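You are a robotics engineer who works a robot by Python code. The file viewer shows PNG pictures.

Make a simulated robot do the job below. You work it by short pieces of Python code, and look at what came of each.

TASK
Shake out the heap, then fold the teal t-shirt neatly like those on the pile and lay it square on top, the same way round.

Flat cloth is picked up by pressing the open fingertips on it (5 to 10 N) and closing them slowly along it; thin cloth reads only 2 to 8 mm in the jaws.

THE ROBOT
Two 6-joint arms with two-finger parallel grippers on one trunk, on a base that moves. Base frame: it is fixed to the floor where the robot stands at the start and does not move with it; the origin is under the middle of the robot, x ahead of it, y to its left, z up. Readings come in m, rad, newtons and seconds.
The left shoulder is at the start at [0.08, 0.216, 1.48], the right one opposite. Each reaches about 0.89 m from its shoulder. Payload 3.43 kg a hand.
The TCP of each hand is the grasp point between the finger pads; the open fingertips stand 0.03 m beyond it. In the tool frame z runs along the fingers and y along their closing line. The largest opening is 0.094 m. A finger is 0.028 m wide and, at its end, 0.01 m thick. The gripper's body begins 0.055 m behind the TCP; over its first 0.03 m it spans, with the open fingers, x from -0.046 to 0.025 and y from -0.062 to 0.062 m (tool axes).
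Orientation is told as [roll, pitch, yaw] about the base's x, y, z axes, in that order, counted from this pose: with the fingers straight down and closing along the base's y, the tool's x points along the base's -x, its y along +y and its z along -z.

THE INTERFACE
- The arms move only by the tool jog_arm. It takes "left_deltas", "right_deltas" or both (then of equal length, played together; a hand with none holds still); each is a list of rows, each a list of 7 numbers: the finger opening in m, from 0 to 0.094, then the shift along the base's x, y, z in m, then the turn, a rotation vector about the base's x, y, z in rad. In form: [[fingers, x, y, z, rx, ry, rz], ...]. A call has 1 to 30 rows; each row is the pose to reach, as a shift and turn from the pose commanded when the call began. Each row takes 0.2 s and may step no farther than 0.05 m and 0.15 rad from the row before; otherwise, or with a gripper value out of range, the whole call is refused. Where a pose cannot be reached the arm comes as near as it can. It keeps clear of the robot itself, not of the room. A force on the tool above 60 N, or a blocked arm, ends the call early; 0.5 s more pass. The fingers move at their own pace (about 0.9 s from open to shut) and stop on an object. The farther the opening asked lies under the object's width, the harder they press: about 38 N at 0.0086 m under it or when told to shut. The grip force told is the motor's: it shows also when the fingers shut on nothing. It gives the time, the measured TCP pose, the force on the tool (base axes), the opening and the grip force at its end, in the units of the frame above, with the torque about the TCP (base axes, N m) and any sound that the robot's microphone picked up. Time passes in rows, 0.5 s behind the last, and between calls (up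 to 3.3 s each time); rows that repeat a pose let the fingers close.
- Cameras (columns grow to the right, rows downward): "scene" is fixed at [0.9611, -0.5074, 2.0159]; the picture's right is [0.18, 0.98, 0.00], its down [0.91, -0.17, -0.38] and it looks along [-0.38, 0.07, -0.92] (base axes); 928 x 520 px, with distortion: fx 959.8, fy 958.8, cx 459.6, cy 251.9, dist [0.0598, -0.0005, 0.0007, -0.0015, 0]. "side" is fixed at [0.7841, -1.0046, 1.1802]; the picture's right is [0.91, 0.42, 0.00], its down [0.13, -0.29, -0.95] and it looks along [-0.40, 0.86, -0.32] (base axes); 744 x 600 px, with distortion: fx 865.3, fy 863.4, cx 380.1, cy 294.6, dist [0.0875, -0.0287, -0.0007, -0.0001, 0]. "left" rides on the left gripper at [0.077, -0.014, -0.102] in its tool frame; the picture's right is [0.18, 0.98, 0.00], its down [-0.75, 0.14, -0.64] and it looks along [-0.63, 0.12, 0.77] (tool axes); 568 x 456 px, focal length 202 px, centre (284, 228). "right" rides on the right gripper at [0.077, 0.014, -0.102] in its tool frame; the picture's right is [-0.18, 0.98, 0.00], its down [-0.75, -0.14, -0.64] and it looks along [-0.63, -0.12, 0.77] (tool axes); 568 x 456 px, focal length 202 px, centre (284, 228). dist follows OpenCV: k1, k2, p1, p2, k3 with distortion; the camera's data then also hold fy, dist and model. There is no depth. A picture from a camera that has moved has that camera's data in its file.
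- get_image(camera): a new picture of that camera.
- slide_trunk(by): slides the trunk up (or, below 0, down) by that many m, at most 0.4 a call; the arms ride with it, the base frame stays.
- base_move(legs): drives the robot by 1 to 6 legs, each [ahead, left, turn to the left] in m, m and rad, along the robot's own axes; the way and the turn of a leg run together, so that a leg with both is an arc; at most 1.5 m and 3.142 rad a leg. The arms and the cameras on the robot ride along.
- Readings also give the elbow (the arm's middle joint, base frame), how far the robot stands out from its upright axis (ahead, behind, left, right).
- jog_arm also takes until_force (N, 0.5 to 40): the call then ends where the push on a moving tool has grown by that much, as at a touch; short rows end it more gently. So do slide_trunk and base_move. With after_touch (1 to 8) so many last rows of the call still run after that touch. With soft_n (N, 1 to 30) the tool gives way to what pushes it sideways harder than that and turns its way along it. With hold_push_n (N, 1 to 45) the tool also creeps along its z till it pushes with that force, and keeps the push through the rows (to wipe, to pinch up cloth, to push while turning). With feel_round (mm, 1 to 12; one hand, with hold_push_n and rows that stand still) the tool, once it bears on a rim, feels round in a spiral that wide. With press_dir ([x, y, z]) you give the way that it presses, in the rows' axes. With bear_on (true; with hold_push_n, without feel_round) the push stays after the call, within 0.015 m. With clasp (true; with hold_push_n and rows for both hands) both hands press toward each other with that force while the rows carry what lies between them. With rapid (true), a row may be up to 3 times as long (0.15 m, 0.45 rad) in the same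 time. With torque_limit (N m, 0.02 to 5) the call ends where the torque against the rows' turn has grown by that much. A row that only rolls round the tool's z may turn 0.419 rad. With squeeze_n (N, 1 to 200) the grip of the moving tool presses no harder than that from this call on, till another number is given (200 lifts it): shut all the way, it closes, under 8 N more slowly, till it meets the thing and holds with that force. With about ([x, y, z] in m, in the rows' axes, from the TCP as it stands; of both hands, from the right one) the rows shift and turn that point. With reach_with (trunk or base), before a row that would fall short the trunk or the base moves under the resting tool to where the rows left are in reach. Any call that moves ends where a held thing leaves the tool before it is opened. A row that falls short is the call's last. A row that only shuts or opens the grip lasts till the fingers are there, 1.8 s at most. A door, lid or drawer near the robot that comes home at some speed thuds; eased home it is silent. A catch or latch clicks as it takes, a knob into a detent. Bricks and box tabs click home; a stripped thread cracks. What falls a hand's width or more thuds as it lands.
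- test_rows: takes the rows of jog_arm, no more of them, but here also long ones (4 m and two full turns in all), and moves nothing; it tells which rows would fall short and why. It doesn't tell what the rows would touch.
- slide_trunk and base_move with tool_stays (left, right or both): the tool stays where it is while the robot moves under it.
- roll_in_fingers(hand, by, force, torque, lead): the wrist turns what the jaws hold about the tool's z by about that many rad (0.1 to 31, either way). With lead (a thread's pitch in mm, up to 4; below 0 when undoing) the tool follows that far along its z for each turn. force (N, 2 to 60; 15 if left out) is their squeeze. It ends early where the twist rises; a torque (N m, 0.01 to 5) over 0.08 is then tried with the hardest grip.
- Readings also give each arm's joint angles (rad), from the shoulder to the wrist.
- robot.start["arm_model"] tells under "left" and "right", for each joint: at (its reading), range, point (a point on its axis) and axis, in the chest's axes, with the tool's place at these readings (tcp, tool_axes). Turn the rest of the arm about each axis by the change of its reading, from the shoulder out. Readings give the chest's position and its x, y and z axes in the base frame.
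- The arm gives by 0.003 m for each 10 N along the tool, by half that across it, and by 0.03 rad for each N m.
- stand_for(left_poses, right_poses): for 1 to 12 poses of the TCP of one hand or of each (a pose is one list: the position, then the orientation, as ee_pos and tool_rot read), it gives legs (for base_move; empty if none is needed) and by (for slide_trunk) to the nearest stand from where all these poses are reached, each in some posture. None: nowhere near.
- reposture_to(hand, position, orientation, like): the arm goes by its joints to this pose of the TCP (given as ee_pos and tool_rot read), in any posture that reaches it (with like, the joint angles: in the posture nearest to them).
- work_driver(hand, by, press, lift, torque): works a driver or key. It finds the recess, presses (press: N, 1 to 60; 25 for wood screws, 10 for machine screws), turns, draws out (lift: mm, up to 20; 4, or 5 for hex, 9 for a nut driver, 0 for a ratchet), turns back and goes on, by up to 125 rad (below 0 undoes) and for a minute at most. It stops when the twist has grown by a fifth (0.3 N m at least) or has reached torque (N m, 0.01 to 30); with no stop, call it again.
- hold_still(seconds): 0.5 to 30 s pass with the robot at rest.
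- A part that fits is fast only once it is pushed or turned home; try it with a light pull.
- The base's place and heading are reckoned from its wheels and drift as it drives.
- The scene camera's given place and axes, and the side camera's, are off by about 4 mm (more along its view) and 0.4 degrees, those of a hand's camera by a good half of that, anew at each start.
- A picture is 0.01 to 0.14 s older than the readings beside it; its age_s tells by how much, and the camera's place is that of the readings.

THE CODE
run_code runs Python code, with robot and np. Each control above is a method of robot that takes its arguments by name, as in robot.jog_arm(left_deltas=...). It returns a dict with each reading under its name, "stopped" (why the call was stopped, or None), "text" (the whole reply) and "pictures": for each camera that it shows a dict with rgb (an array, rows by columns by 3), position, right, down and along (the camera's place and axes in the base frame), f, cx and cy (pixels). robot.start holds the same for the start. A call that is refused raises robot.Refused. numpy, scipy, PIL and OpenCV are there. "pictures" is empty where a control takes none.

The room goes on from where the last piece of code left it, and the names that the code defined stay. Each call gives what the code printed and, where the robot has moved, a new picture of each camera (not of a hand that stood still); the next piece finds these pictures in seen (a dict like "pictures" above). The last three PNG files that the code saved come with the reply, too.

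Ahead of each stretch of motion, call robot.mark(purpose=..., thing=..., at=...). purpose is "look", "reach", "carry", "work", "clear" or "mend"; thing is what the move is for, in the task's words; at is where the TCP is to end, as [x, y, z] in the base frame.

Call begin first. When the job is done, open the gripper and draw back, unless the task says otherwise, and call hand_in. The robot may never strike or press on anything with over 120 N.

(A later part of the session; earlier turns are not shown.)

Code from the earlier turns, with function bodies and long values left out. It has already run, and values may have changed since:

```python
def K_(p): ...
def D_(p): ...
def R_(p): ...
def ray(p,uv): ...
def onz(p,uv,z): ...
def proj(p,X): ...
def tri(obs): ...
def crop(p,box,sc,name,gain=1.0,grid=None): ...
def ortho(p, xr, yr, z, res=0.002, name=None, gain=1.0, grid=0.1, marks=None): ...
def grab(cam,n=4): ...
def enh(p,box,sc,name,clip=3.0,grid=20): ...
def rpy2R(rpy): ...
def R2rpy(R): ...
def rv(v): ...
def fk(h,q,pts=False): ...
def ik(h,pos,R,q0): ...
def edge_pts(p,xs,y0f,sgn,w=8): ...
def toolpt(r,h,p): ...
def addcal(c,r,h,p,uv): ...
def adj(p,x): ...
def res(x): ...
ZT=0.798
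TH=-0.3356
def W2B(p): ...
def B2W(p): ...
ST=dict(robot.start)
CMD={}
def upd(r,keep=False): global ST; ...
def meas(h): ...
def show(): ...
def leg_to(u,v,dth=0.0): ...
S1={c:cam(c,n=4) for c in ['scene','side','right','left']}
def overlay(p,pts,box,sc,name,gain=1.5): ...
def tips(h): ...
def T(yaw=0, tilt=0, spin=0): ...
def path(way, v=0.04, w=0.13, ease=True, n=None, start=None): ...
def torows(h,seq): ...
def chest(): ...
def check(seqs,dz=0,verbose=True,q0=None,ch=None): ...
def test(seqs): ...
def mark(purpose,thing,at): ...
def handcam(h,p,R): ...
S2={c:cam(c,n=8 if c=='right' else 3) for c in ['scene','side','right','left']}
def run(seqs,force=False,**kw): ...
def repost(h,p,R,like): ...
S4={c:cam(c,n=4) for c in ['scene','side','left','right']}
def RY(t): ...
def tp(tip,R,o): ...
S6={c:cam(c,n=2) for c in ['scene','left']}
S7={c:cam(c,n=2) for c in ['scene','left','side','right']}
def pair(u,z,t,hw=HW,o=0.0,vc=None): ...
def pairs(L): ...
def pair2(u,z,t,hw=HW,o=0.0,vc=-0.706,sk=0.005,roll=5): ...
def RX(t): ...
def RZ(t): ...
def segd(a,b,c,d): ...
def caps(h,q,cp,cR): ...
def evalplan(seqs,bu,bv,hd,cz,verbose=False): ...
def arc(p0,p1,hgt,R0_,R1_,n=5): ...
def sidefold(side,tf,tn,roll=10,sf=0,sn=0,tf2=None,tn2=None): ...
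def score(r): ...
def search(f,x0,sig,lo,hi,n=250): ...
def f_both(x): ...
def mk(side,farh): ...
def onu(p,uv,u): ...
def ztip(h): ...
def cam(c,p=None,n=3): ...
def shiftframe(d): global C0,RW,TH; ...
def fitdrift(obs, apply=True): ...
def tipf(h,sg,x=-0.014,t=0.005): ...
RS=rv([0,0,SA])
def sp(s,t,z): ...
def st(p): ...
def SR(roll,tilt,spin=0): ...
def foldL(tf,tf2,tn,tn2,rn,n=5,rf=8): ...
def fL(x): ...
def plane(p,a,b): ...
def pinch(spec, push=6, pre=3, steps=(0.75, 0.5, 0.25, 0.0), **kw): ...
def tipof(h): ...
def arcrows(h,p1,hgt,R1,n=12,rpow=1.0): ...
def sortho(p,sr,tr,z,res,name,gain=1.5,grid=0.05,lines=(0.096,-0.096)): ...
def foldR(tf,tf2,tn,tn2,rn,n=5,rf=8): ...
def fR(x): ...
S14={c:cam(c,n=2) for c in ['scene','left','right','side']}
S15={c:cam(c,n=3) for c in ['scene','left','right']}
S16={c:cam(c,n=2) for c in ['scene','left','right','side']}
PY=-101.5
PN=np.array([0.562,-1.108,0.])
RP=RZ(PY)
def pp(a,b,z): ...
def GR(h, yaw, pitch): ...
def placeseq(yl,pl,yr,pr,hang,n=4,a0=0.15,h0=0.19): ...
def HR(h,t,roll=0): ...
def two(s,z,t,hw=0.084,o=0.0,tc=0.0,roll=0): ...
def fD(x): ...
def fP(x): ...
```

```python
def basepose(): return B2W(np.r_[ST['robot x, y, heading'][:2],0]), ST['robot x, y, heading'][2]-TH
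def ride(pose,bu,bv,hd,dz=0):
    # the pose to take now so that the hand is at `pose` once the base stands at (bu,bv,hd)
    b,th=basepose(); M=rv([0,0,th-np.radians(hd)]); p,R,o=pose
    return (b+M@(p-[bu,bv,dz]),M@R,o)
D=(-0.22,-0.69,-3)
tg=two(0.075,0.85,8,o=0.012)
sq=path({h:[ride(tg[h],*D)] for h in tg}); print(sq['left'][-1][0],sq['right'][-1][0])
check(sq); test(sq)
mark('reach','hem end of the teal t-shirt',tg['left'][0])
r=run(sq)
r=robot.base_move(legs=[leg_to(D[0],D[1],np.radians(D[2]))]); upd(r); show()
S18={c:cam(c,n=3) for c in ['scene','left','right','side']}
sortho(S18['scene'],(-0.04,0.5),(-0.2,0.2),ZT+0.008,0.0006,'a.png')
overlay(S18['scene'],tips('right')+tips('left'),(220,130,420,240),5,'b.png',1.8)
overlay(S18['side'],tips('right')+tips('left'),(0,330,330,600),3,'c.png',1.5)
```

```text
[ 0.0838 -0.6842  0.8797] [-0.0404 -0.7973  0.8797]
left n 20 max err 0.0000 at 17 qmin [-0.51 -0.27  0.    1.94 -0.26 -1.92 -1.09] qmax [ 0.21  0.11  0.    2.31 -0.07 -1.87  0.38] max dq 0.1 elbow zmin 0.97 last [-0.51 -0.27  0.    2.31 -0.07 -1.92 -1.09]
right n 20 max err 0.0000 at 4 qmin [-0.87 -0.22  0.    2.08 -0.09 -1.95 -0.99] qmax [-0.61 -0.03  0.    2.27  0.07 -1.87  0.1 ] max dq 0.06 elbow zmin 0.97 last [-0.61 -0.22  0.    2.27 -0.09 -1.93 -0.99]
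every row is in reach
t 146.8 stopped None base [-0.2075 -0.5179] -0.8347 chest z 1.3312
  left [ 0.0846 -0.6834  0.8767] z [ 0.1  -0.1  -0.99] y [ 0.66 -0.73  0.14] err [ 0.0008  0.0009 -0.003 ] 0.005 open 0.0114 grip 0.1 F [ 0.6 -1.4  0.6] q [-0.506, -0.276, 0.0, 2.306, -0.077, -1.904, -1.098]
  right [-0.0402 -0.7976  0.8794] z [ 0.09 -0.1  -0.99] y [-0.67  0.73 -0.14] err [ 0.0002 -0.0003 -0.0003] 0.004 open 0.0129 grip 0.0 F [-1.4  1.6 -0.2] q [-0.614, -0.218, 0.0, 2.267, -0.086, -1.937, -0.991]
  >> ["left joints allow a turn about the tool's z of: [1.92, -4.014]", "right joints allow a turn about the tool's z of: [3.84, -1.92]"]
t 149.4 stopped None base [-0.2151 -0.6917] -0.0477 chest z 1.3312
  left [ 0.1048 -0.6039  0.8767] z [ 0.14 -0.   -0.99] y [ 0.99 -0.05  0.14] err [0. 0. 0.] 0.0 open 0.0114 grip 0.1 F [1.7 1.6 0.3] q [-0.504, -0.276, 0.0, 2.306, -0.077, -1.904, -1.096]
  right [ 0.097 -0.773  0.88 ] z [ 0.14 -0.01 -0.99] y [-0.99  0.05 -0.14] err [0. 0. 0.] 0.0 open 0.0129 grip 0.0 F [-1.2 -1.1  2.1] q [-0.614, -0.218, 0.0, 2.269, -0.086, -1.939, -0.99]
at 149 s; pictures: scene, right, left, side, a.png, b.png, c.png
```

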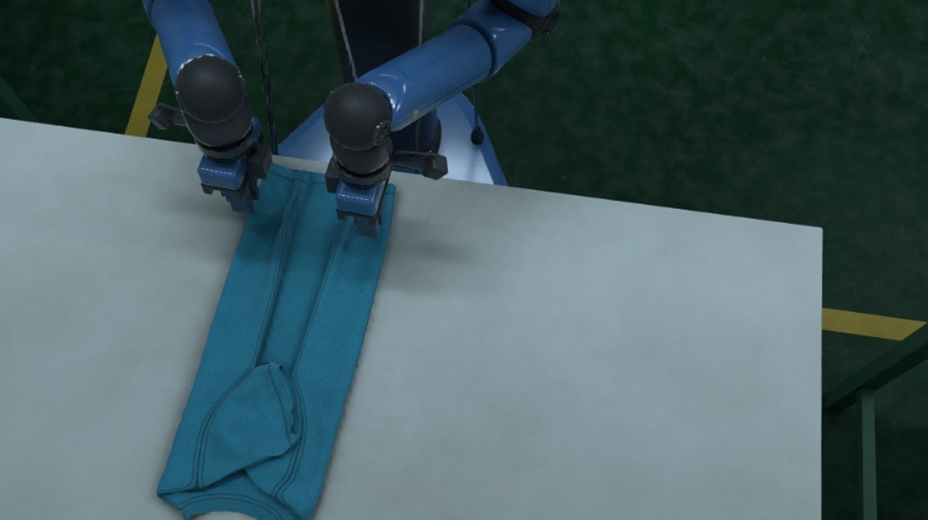

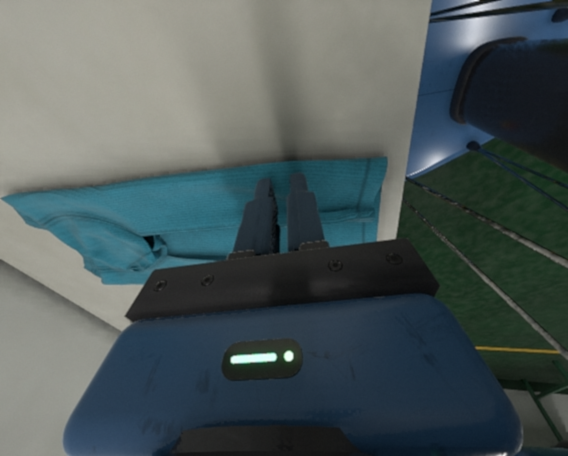

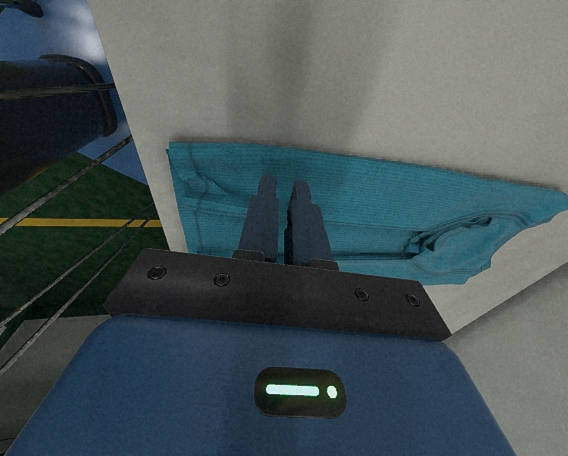

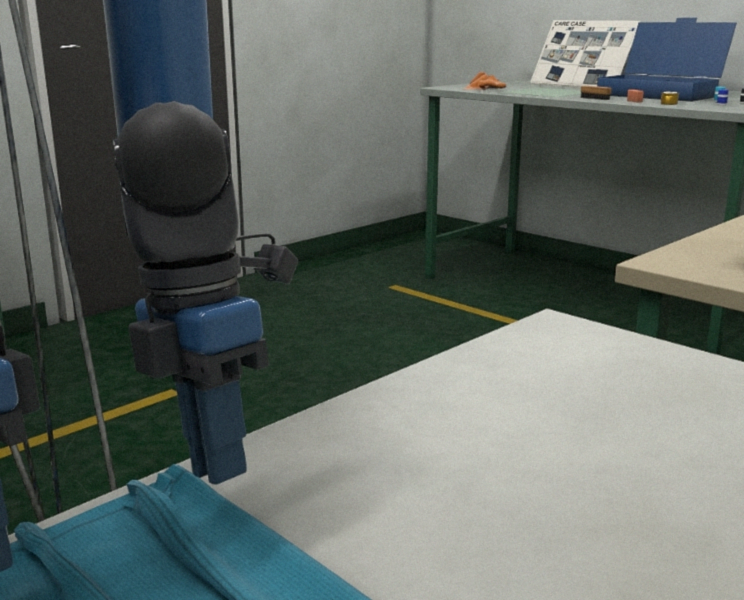

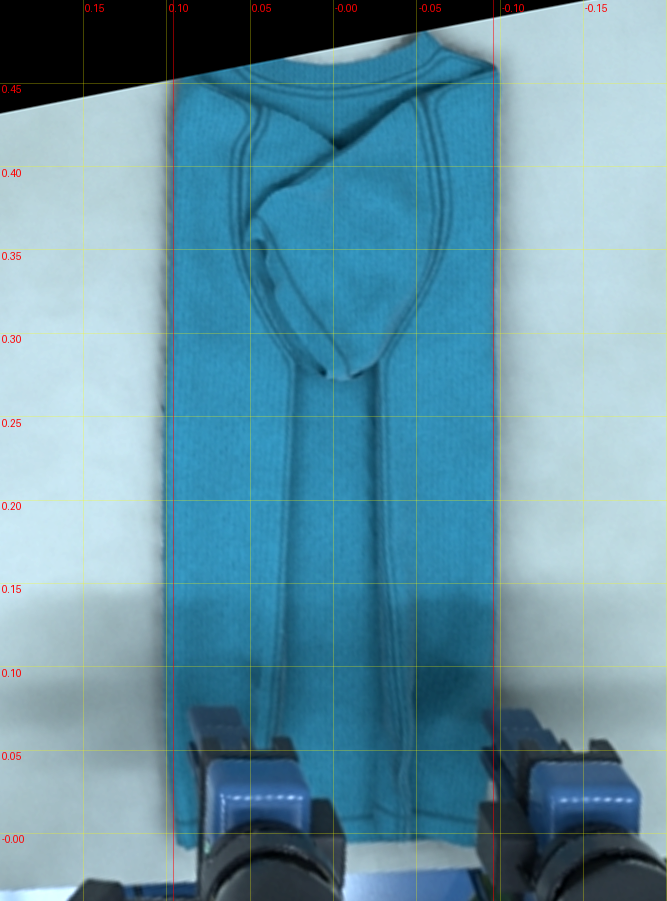

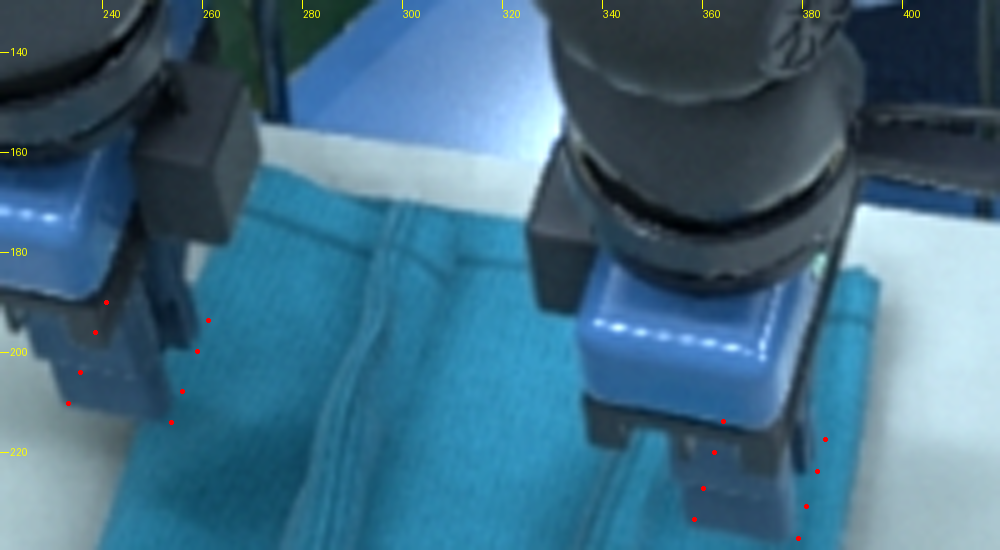

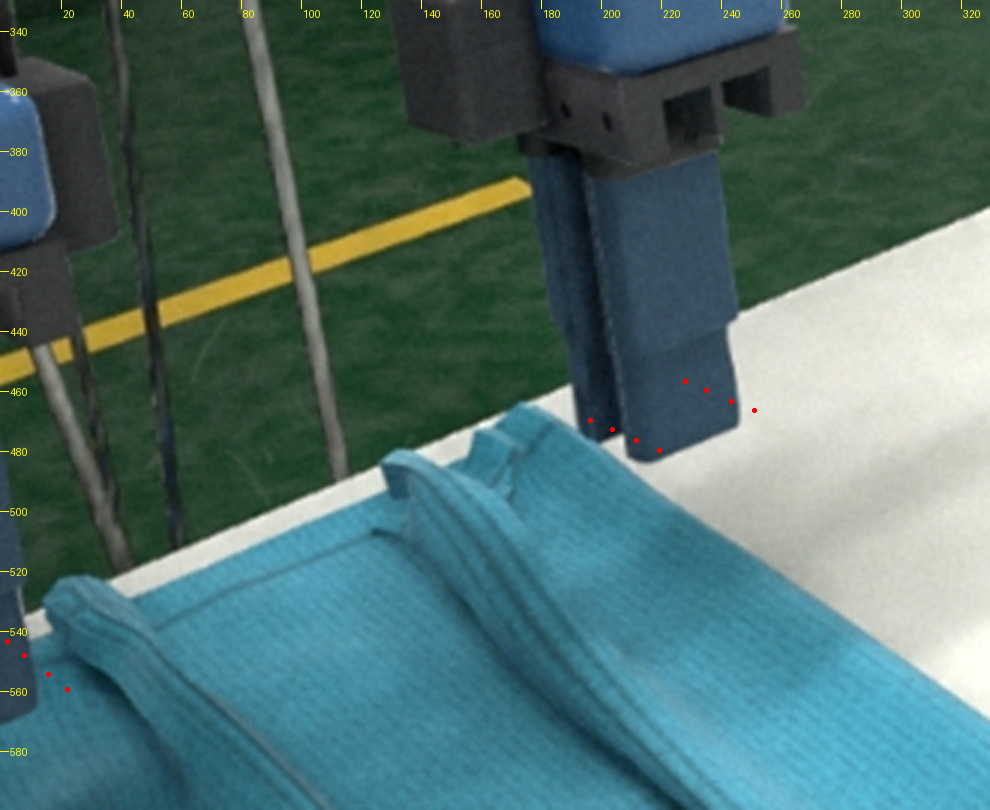

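```python
sq=path(pairs([two(0.066,0.811,1,hw=0.082,o=0.012,tc=0.001)]),v=0.02); check(sq)
mark('work','teal t-shirt: draw its hem over the table edge',two(-0.002,0.806,1)['left'][0])
r=run(sq,quiet=True)
aS=RS@np.array([1.,0,0])
fr=[0,0,0,.06,.18,.32,.47,.62,.77,.9,.98,1.0]
sq={h:[(CMD[h][0]-aS*0.068*f,CMD[h][1],0.012) for f in fr] for h in CMD}; check(sq); test(sq)
r=run(sq,hold_push_n=4)
S19={c:cam(c,n=2) for c in ['scene','left','right','side']}
sortho(S19['scene'],(-0.12,0.46),(-0.2,0.2),ZT+0.008,0.0006,'a.png')
```

```text
left n 4 max err 0.0000 at 1 qmin [-0.5  -0.27  0.    2.18 -0.06 -1.91 -1.11] qmax [-0.47 -0.26  0.    2.28 -0.01 -1.9  -1.1 ] max dq 0.05 elbow zmin 0.97 last [-0.47 -0.26  0.    2.18 -0.01 -1.91 -1.11]
right n 4 max err 0.0000 at 1 qmin [-0.61 -0.22  0.    2.13 -0.07 -1.93 -0.99] qmax [-0.59 -0.2   0.    2.24 -0.01 -1.92 -0.98] max dq 0.05 elbow zmin 0.97 last [-0.59 -0.2   0.    2.13 -0.01 -1.92 -0.98]
left n 12 max err 0.0000 at 0 qmin [-0.62 -0.43  0.    2.18 -0.01 -1.91 -1.12] qmax [-0.46 -0.26  0.    2.31 -0.01 -1.86 -0.96] max dq 0.03 elbow zmin 0.97 last [-0.62 -0.43  0.    2.31 -0.01 -1.86 -0.96]
right n 12 max err 0.0000 at 3 qmin [-0.77 -0.36  0.    2.13 -0.01 -1.92 -0.97] qmax [-0.6  -0.2   0.    2.25 -0.01 -1.89 -0.8 ] max dq 0.03 elbow zmin 0.97 last [-0.77 -0.36  0.    2.25 -0.01 -1.89 -0.8 ]
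every row is in reach
t 154.1 stopped None base [-0.2151 -0.692 ] -0.0477 chest z 1.3313
  left [ 0.0311 -0.6012  0.8354] z [ 0.02  0.   -1.  ] y [ 1.   -0.05  0.02] err [0. 0. 0.] 0.0 open 0.0114 grip 0.1 F [ 1.6 -0.4  4.2] q [-0.627, -0.436, 0.0, 2.29, -0.016, -1.836, -0.949]
  right [ 0.0226 -0.7647  0.8349] z [ 0.02  0.   -1.  ] y [-1.    0.05 -0.02] err [0. 0. 0.] 0.0 open 0.0118 grip 0.0 F [ 1.9 -1.1  3.3] q [-0.768, -0.361, 0.0, 2.239, -0.01, -1.864, -0.805]
  >> ["left joints allow a turn about the tool's z of: [1.92, -3.84]", "right joints allow a turn about the tool's z of: [3.665, -2.094]"]
at 154 s; pictures: scene, right, left, side, a.png
```

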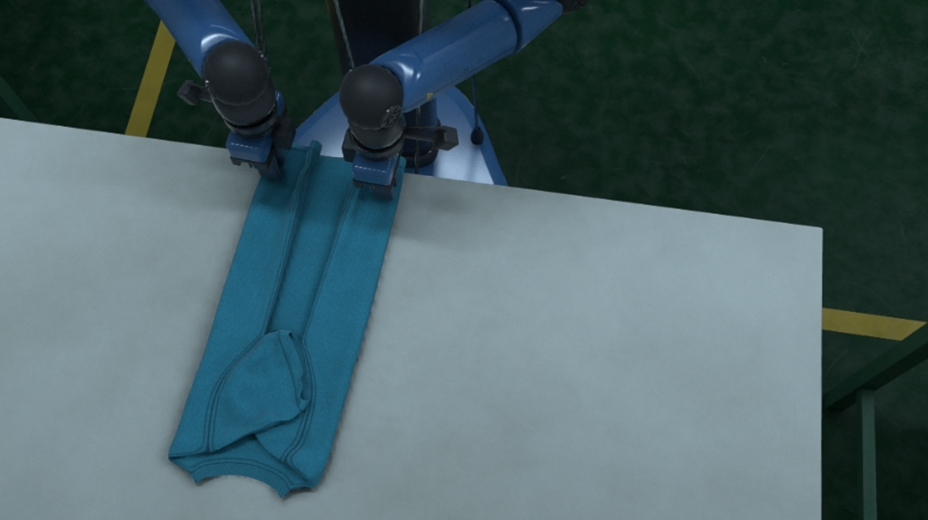

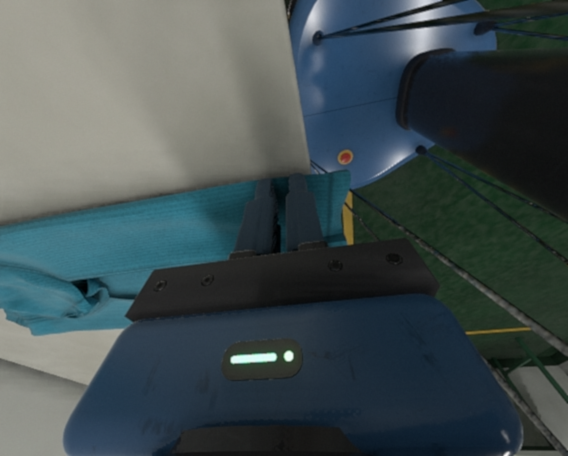

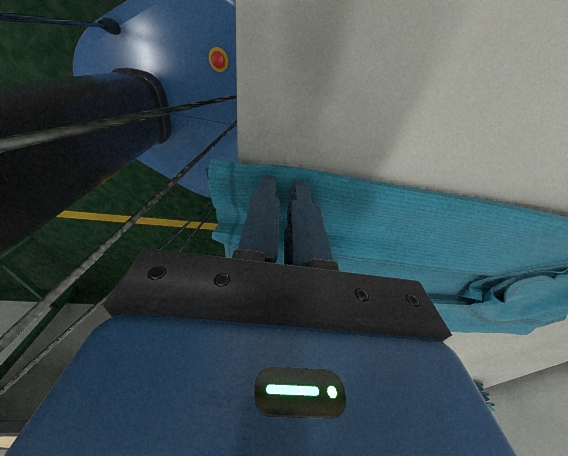

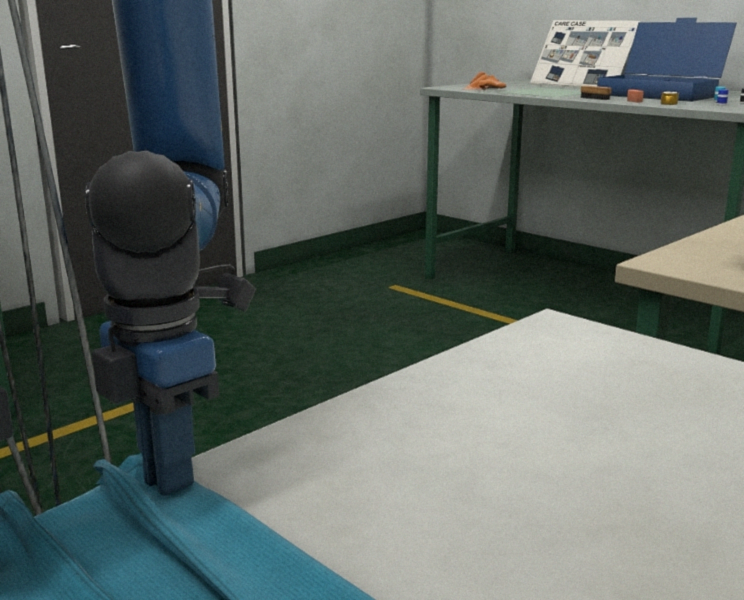

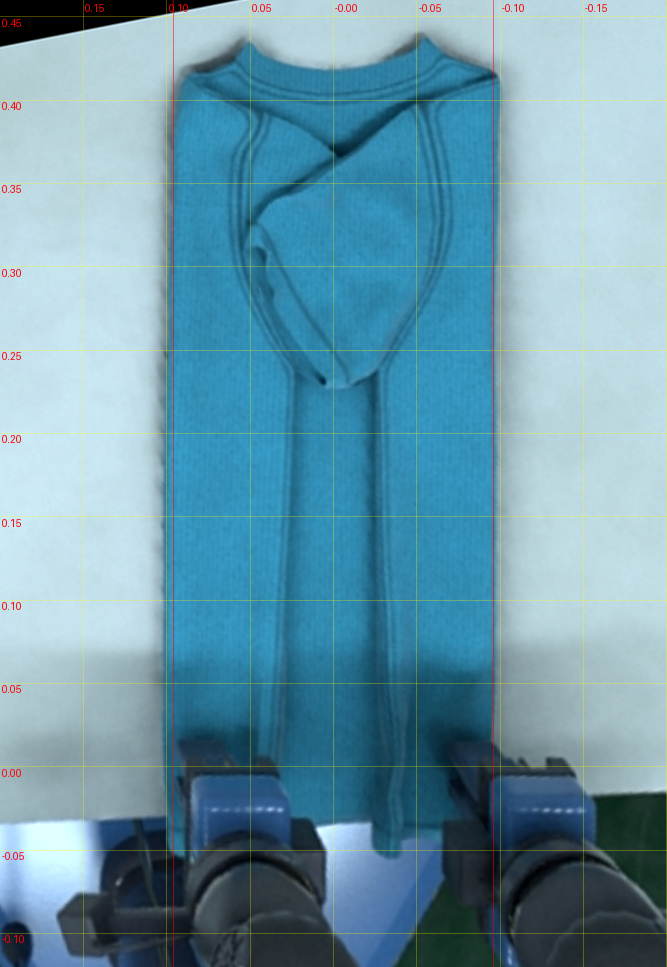

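```python
enh(S19['scene'],(240,120,420,220),6,'a.png',2.0,10); enh(S19['left'],(170,130,340,270),6,'b.png',2.0,10); enh(S19['right'],(220,140,390,260),6,'c.png',2.0,10)
print(st(onz(S19['left'],[(210,160),(237,158),(228,240)],0.803)),st(onz(S19['right'],[(349,171),(312,172),(343,240)],0.803)))
```

```text
[[-0.0553  0.0981  0.803 ]
 [-0.0376  0.1027  0.803 ]
 [-0.0425  0.0252  0.803 ]] [[-0.0488 -0.0924  0.803 ]
 [-0.0235 -0.0962  0.803 ]
 [-0.045  -0.0259  0.803 ]]
at 154 s; pictures: a.png, b.png, c.png
```

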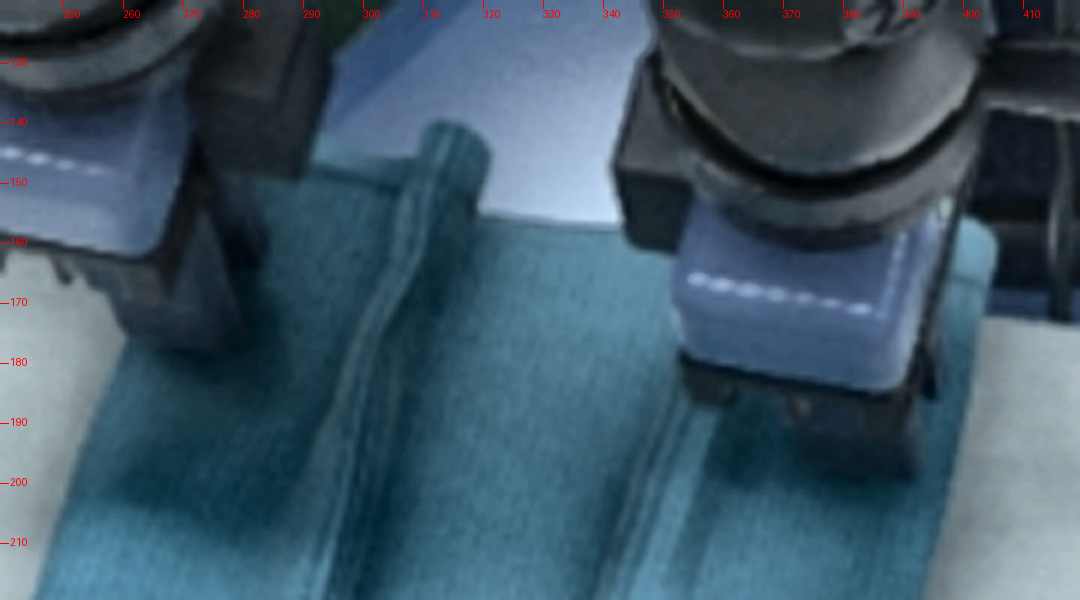

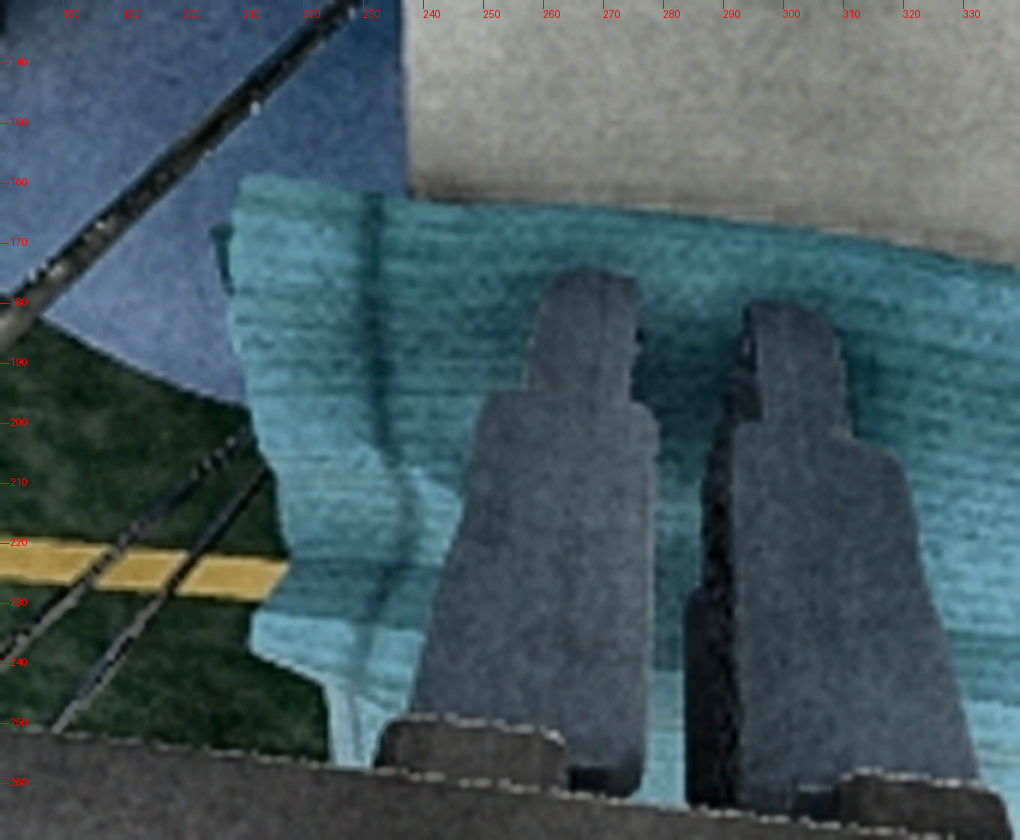

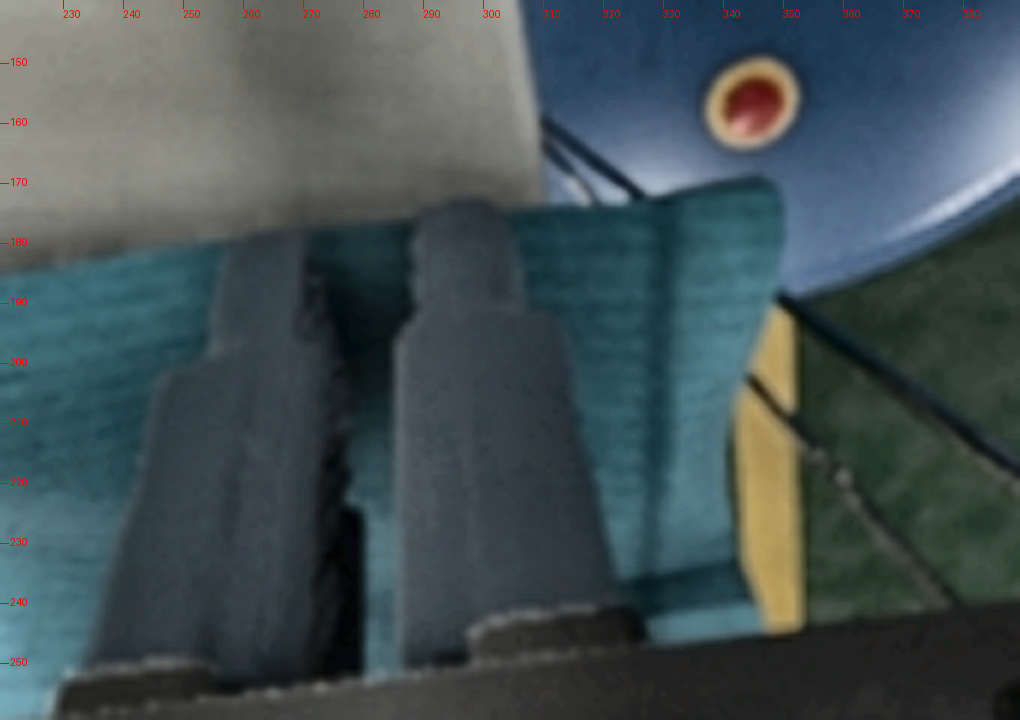

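```python
mark('mend','teal t-shirt: draw its hem a little further over the edge',two(0.004,0.806,1)['left'][0])
sq=path(pairs([two(0.004,0.82,1,hw=0.082,o=0.012,tc=0.002),two(0.024,0.82,1,hw=0.082,o=0.012,tc=0.002),two(0.027,0.810,1,hw=0.082,o=0.012,tc=0.002)]),v=0.014); check(sq)
r=run(sq,quiet=True)
fr=[0,0,0,0,.12,.34,.58,.8,.95,1.0]
sq={h:[(CMD[h][0]-aS*0.021*f,CMD[h][1],0.012) for f in fr] for h in CMD}
r=run(sq,hold_push_n=8)
S20={c:cam(c,n=2) for c in ['scene','left','right','side']}
sortho(S20['scene'],(-0.12,0.46),(-0.2,0.2),ZT+0.008,0.0006,'a.png')
enh(S20['left'],(140,130,340,270),5,'b.png',2.0,10); enh(S20['right'],(220,140,420,260),5,'c.png',2.0,10)
```

```text
left n 5 max err 0.0000 at 3 qmin [-0.61 -0.43  0.    2.25 -0.01 -1.91 -1.04] qmax [-0.54 -0.36  0.    2.32 -0.01 -1.87 -0.96] max dq 0.04 elbow zmin 0.98 last [-0.54 -0.36  0.    2.25 -0.01 -1.88 -1.04]
right n 5 max err 0.0000 at 3 qmin [-0.77 -0.35  0.    2.2  -0.01 -1.93 -0.88] qmax [-0.69 -0.29  0.    2.26 -0.01 -1.9  -0.81] max dq 0.04 elbow zmin 0.97 last [-0.69 -0.29  0.    2.2  -0.01 -1.9  -0.88]
t 158.5 stopped None base [-0.215 -0.692] -0.0477 chest z 1.3314
  left [ 0.0394 -0.5997  0.8344] z [ 0.02 -0.   -1.  ] y [ 1.   -0.05  0.02] err [0. 0. 0.] 0.0 open 0.0114 grip 0.1 F [5.4 0.5 9. ] q [-0.588, -0.417, 0.0, 2.276, -0.009, -1.841, -0.995]
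  right [ 0.0313 -0.7628  0.8343] z [ 0.02  0.   -1.  ] y [-1.    0.05 -0.02] err [0. 0. 0.] 0.0 open 0.0118 grip 0.1 F [ 1.7 -1.6  8.7] q [-0.749, -0.34, 0.0, 2.222, -0.01, -1.864, -0.822]
  >> ["left joints allow a turn about the tool's z of: [1.92, -4.014]", "right joints allow a turn about the tool's z of: [3.665, -2.094]"]
at 159 s; pictures: scene, right, left, side, a.png, b.png, c.png
```

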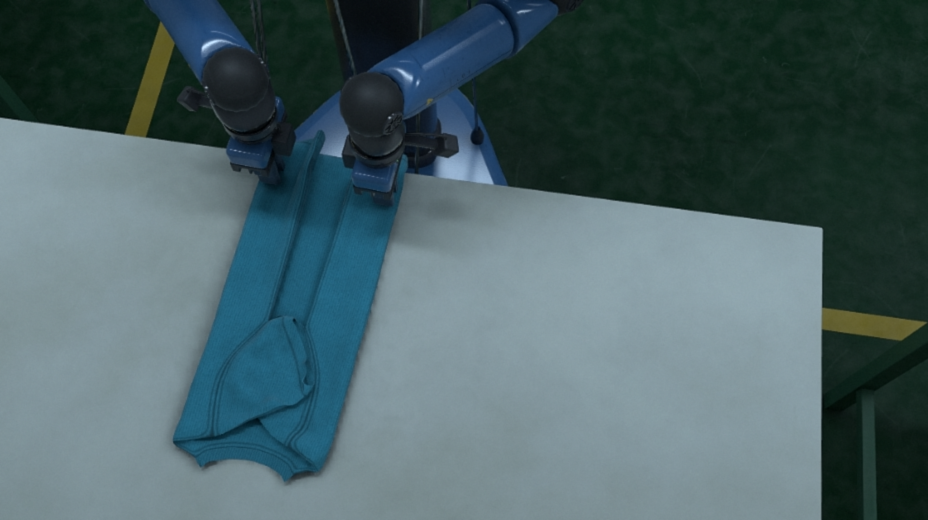

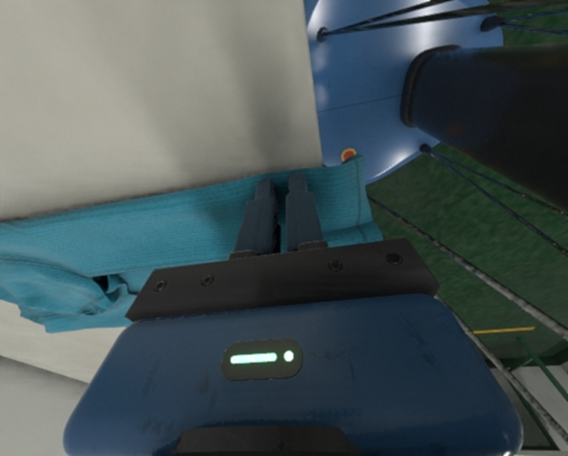

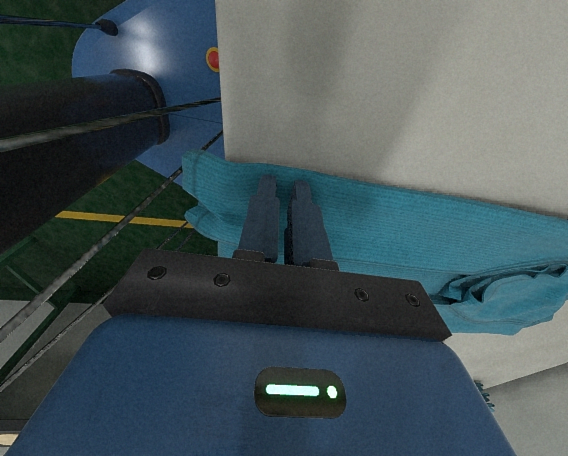

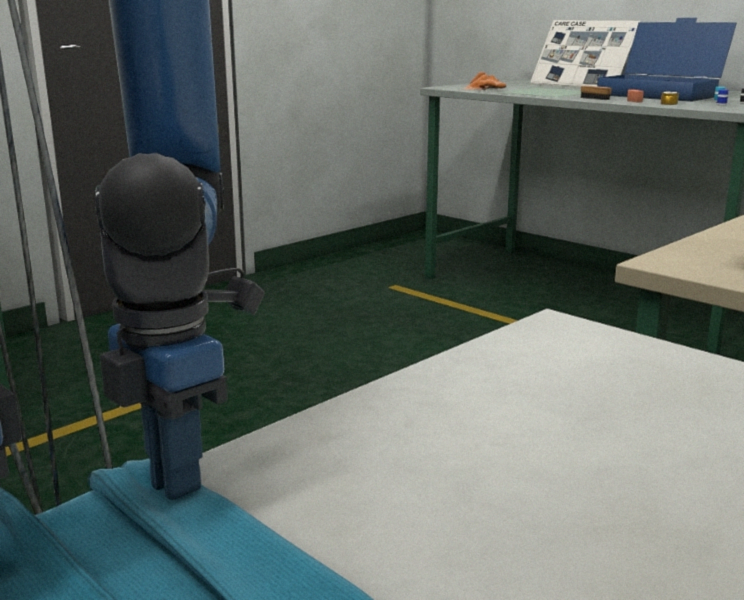

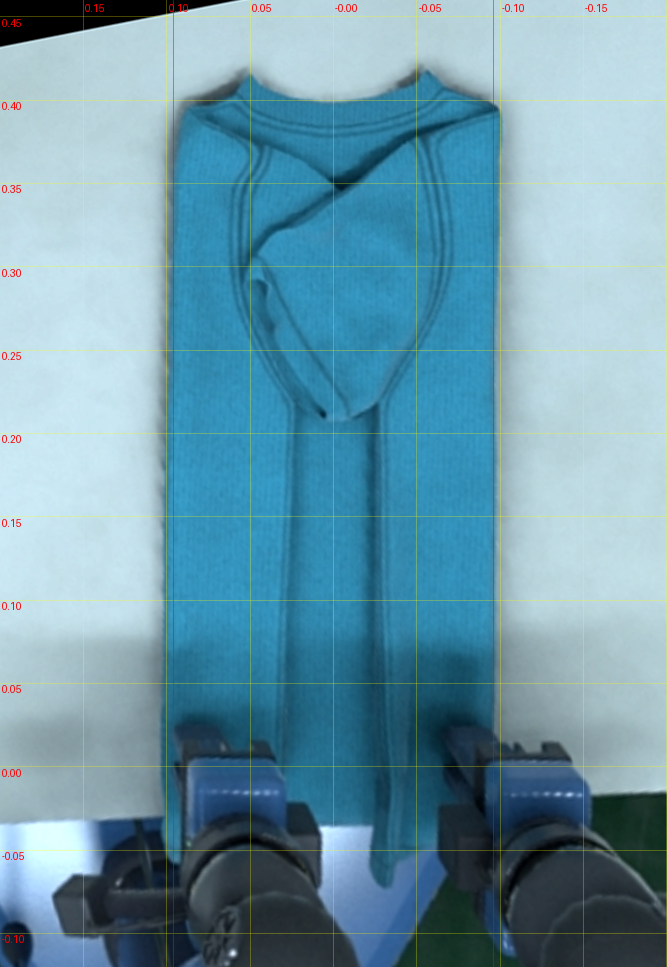

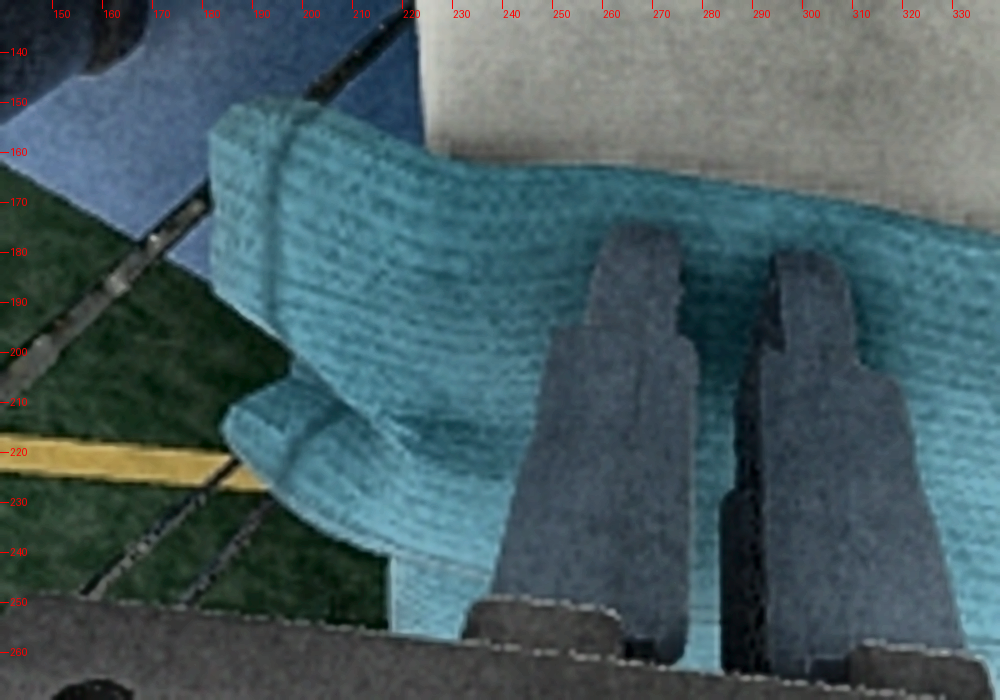

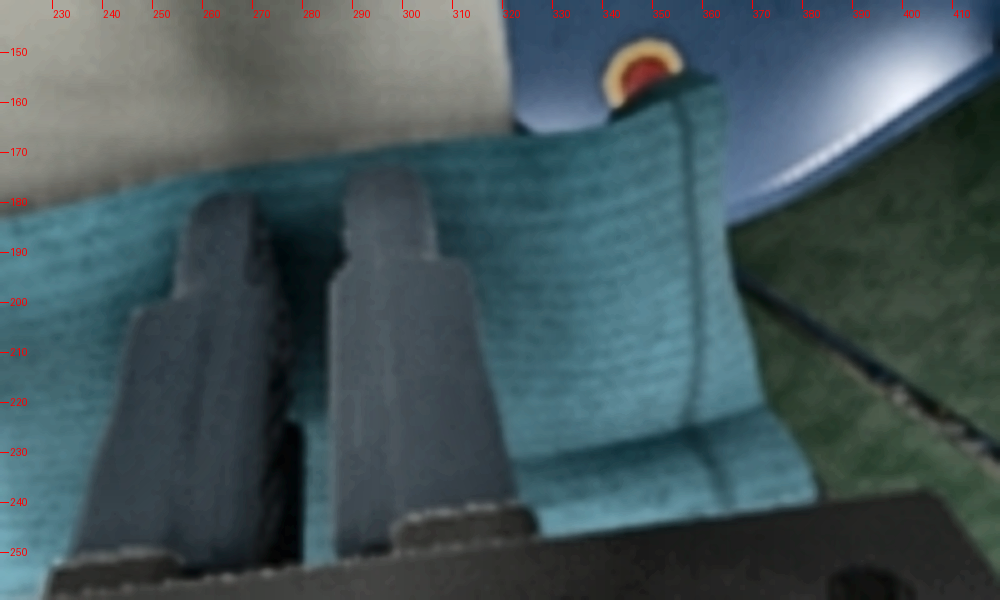

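```python
TC=-0.0025; HW2=0.0805
sq=path(pairs([two(0.03,0.845,5,hw=0.082,o=0.02),two(0.32,0.86,4,hw=HW2,o=0.031,tc=TC),two(0.387,0.824,-6,hw=HW2,o=0.031,tc=TC)]),v=0.04); check(sq); test(sq)
mark('reach','shoulders of the teal t-shirt',sq['left'][-1][0])
r=run(sq)
S21={c:cam(c,n=3) for c in ['left','right']}
def sortho2(p,h,sr,tr,z,res,name,gain=1.3,grid=0.02):
    q=dict(p); q['position']=st(p['position'])
    for k in ('right','down','along'): q[k]=np.array(p[k])@RS
    ortho(q,sr,tr,z,res,name,gain,grid,marks=[st(t) for t in tips(h)])
sortho2(S21['left'],'left',(0.32,0.45),(0.0,0.15),0.806,0.0002,'a.png'); sortho2(S21['right'],'right',(0.32,0.45),(-0.15,0.0),0.806,0.0002,'b.png')
```

```text
left n 12 max err 0.0000 at 1 qmin [-0.59 -0.39  0.    0.85 -0.05 -2.01 -1.37] qmax [-0.21  0.74  0.    2.35  0.02 -1.69 -1.  ] max dq 0.28 elbow zmin 0.97 last [-0.21  0.74  0.    0.85  0.02 -1.69 -1.37]
right n 12 max err 0.0000 at 1 qmin [-0.74 -0.32  0.    0.8  -0.06 -2.01 -1.31] qmax [-0.25  0.77  0.    2.31  0.03 -1.67 -0.84] max dq 0.29 elbow zmin 0.97 last [-0.25  0.77  0.    0.8   0.03 -1.67 -1.31]
every row is in reach
t 161.7 stopped None base [-0.2151 -0.692 ] -0.0477 chest z 1.3312
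  left [ 0.4216 -0.6235  0.8513] z [-0.11  0.   -0.99] y [ 0.99 -0.06 -0.11] err [-0.001   0.0011 -0.0025] 0.007 open 0.0304 grip 0.0 F [ 1.  -1.1  1.7] q [-0.202, 0.735, 0.0, 0.852, 0.024, -1.693, -1.377]
  right [ 0.414  -0.786   0.8514] z [-0.1   0.   -0.99] y [-0.99  0.05  0.1 ] err [-0.0005 -0.0006 -0.0024] 0.004 open 0.0308 grip 0.1 F [-2.8 -0.  -0.8] q [-0.255, 0.764, 0.0, 0.798, 0.024, -1.665, -1.309]
  >> ["left joints allow a turn about the tool's z of: [1.571, -4.363]", "right joints allow a turn about the tool's z of: [4.189, -1.571]"]
at 162 s; pictures: scene, right, left, side, a.png, b.png
```

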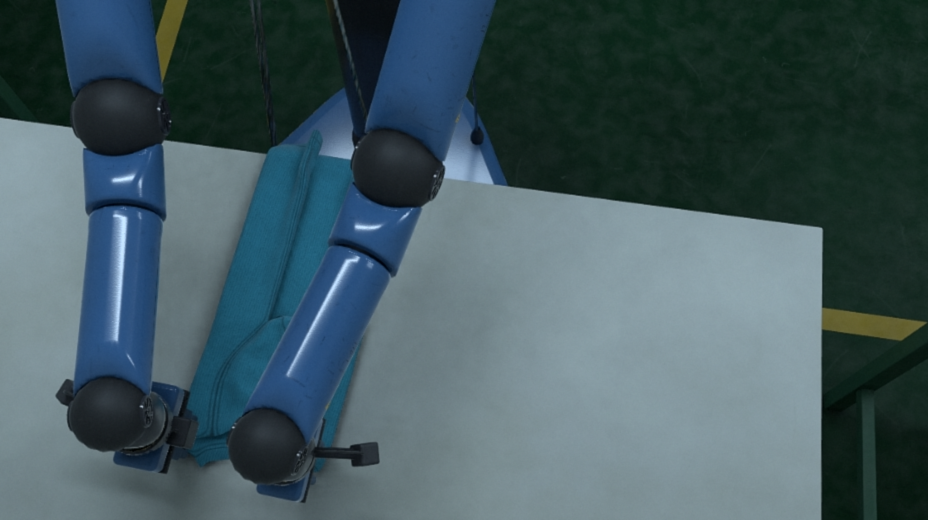

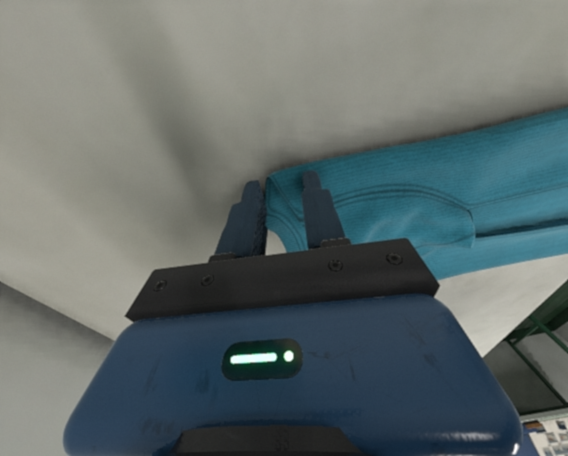

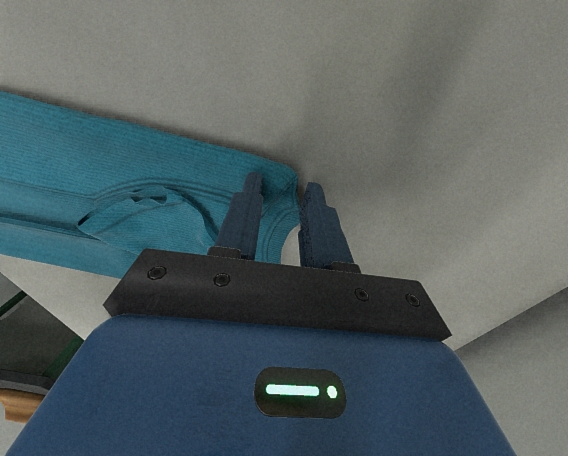

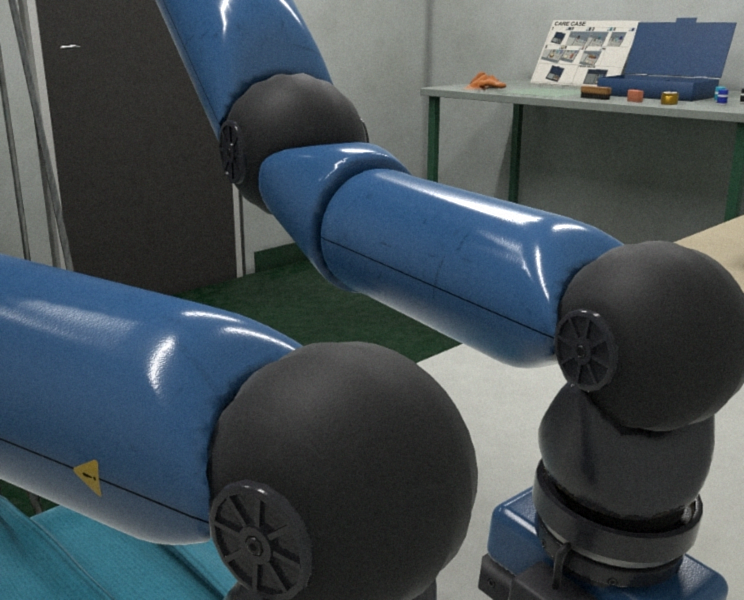

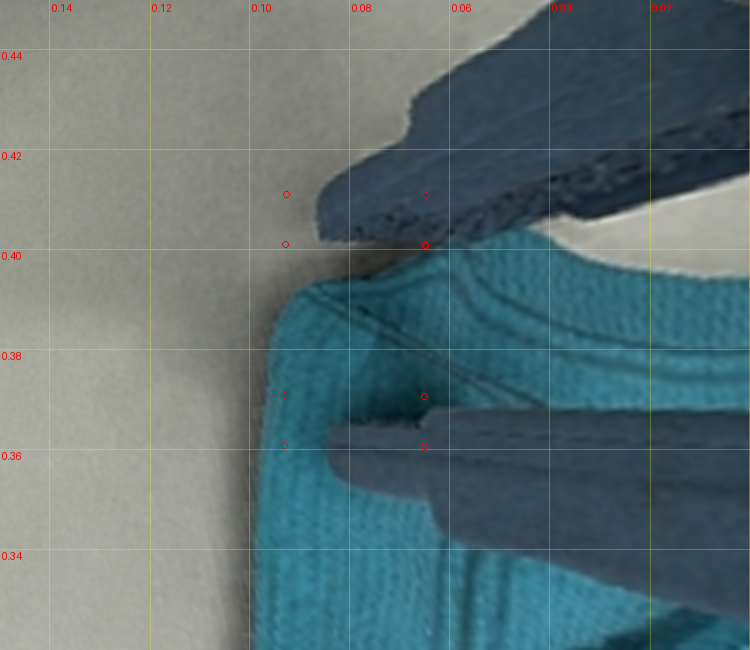

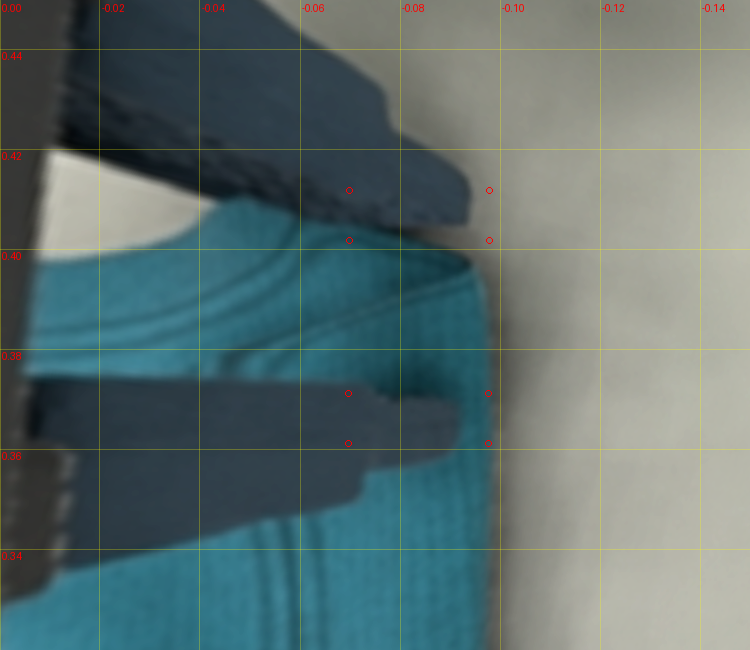

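```python
sq=path({'left':[tp(sp(0.385,0.081,0.807),HR('left',-6),0.031)],'right':[tp(sp(0.391,-0.082,0.807),HR('right',-6),0.031)]},v=0.012)
r=run(sq,quiet=True)
r=pinch({'left':-aS,'right':-aS},push=7,pre=4,steps=(0.7,0.4,0.0))
print(st(tipof('left')),st(tipof('right')))
enh(cam('left',n=2),(200,110,380,260),5,'a.png',2.0); enh(cam('right',n=2),(200,110,380,260),5,'b.png',2.0)
```

```text
t 164.9 stopped None base [-0.2151 -0.692 ] -0.0477 chest z 1.3313
  left [ 0.4065 -0.6204  0.8339] z [-0.11  0.   -0.99] y [ 0.99 -0.05 -0.11] err [0. 0. 0.] 0.0 open 0.0053 grip 15.2 F [ 0.6 -2.4  7. ] q [-0.204, 0.679, 0.0, 0.897, 0.024, -1.682, -1.375]
  right [ 0.4048 -0.7838  0.8339] z [-0.1  0.  -1. ] y [-0.99  0.05  0.1 ] err [0. 0. 0.] 0.0 open 0.0034 grip 8.5 F [ 2.2 -0.9  6.6] q [-0.262, 0.731, 0.0, 0.803, 0.026, -1.628, -1.304]
  >> ["left joints allow a turn about the tool's z of: [1.571, -4.363]", "right joints allow a turn about the tool's z of: [4.189, -1.571]"]
[0.3707 0.0813 0.8041] [ 0.3775 -0.0819  0.804 ]
at 165 s; pictures: scene, right, left, side, a.png, b.png
```

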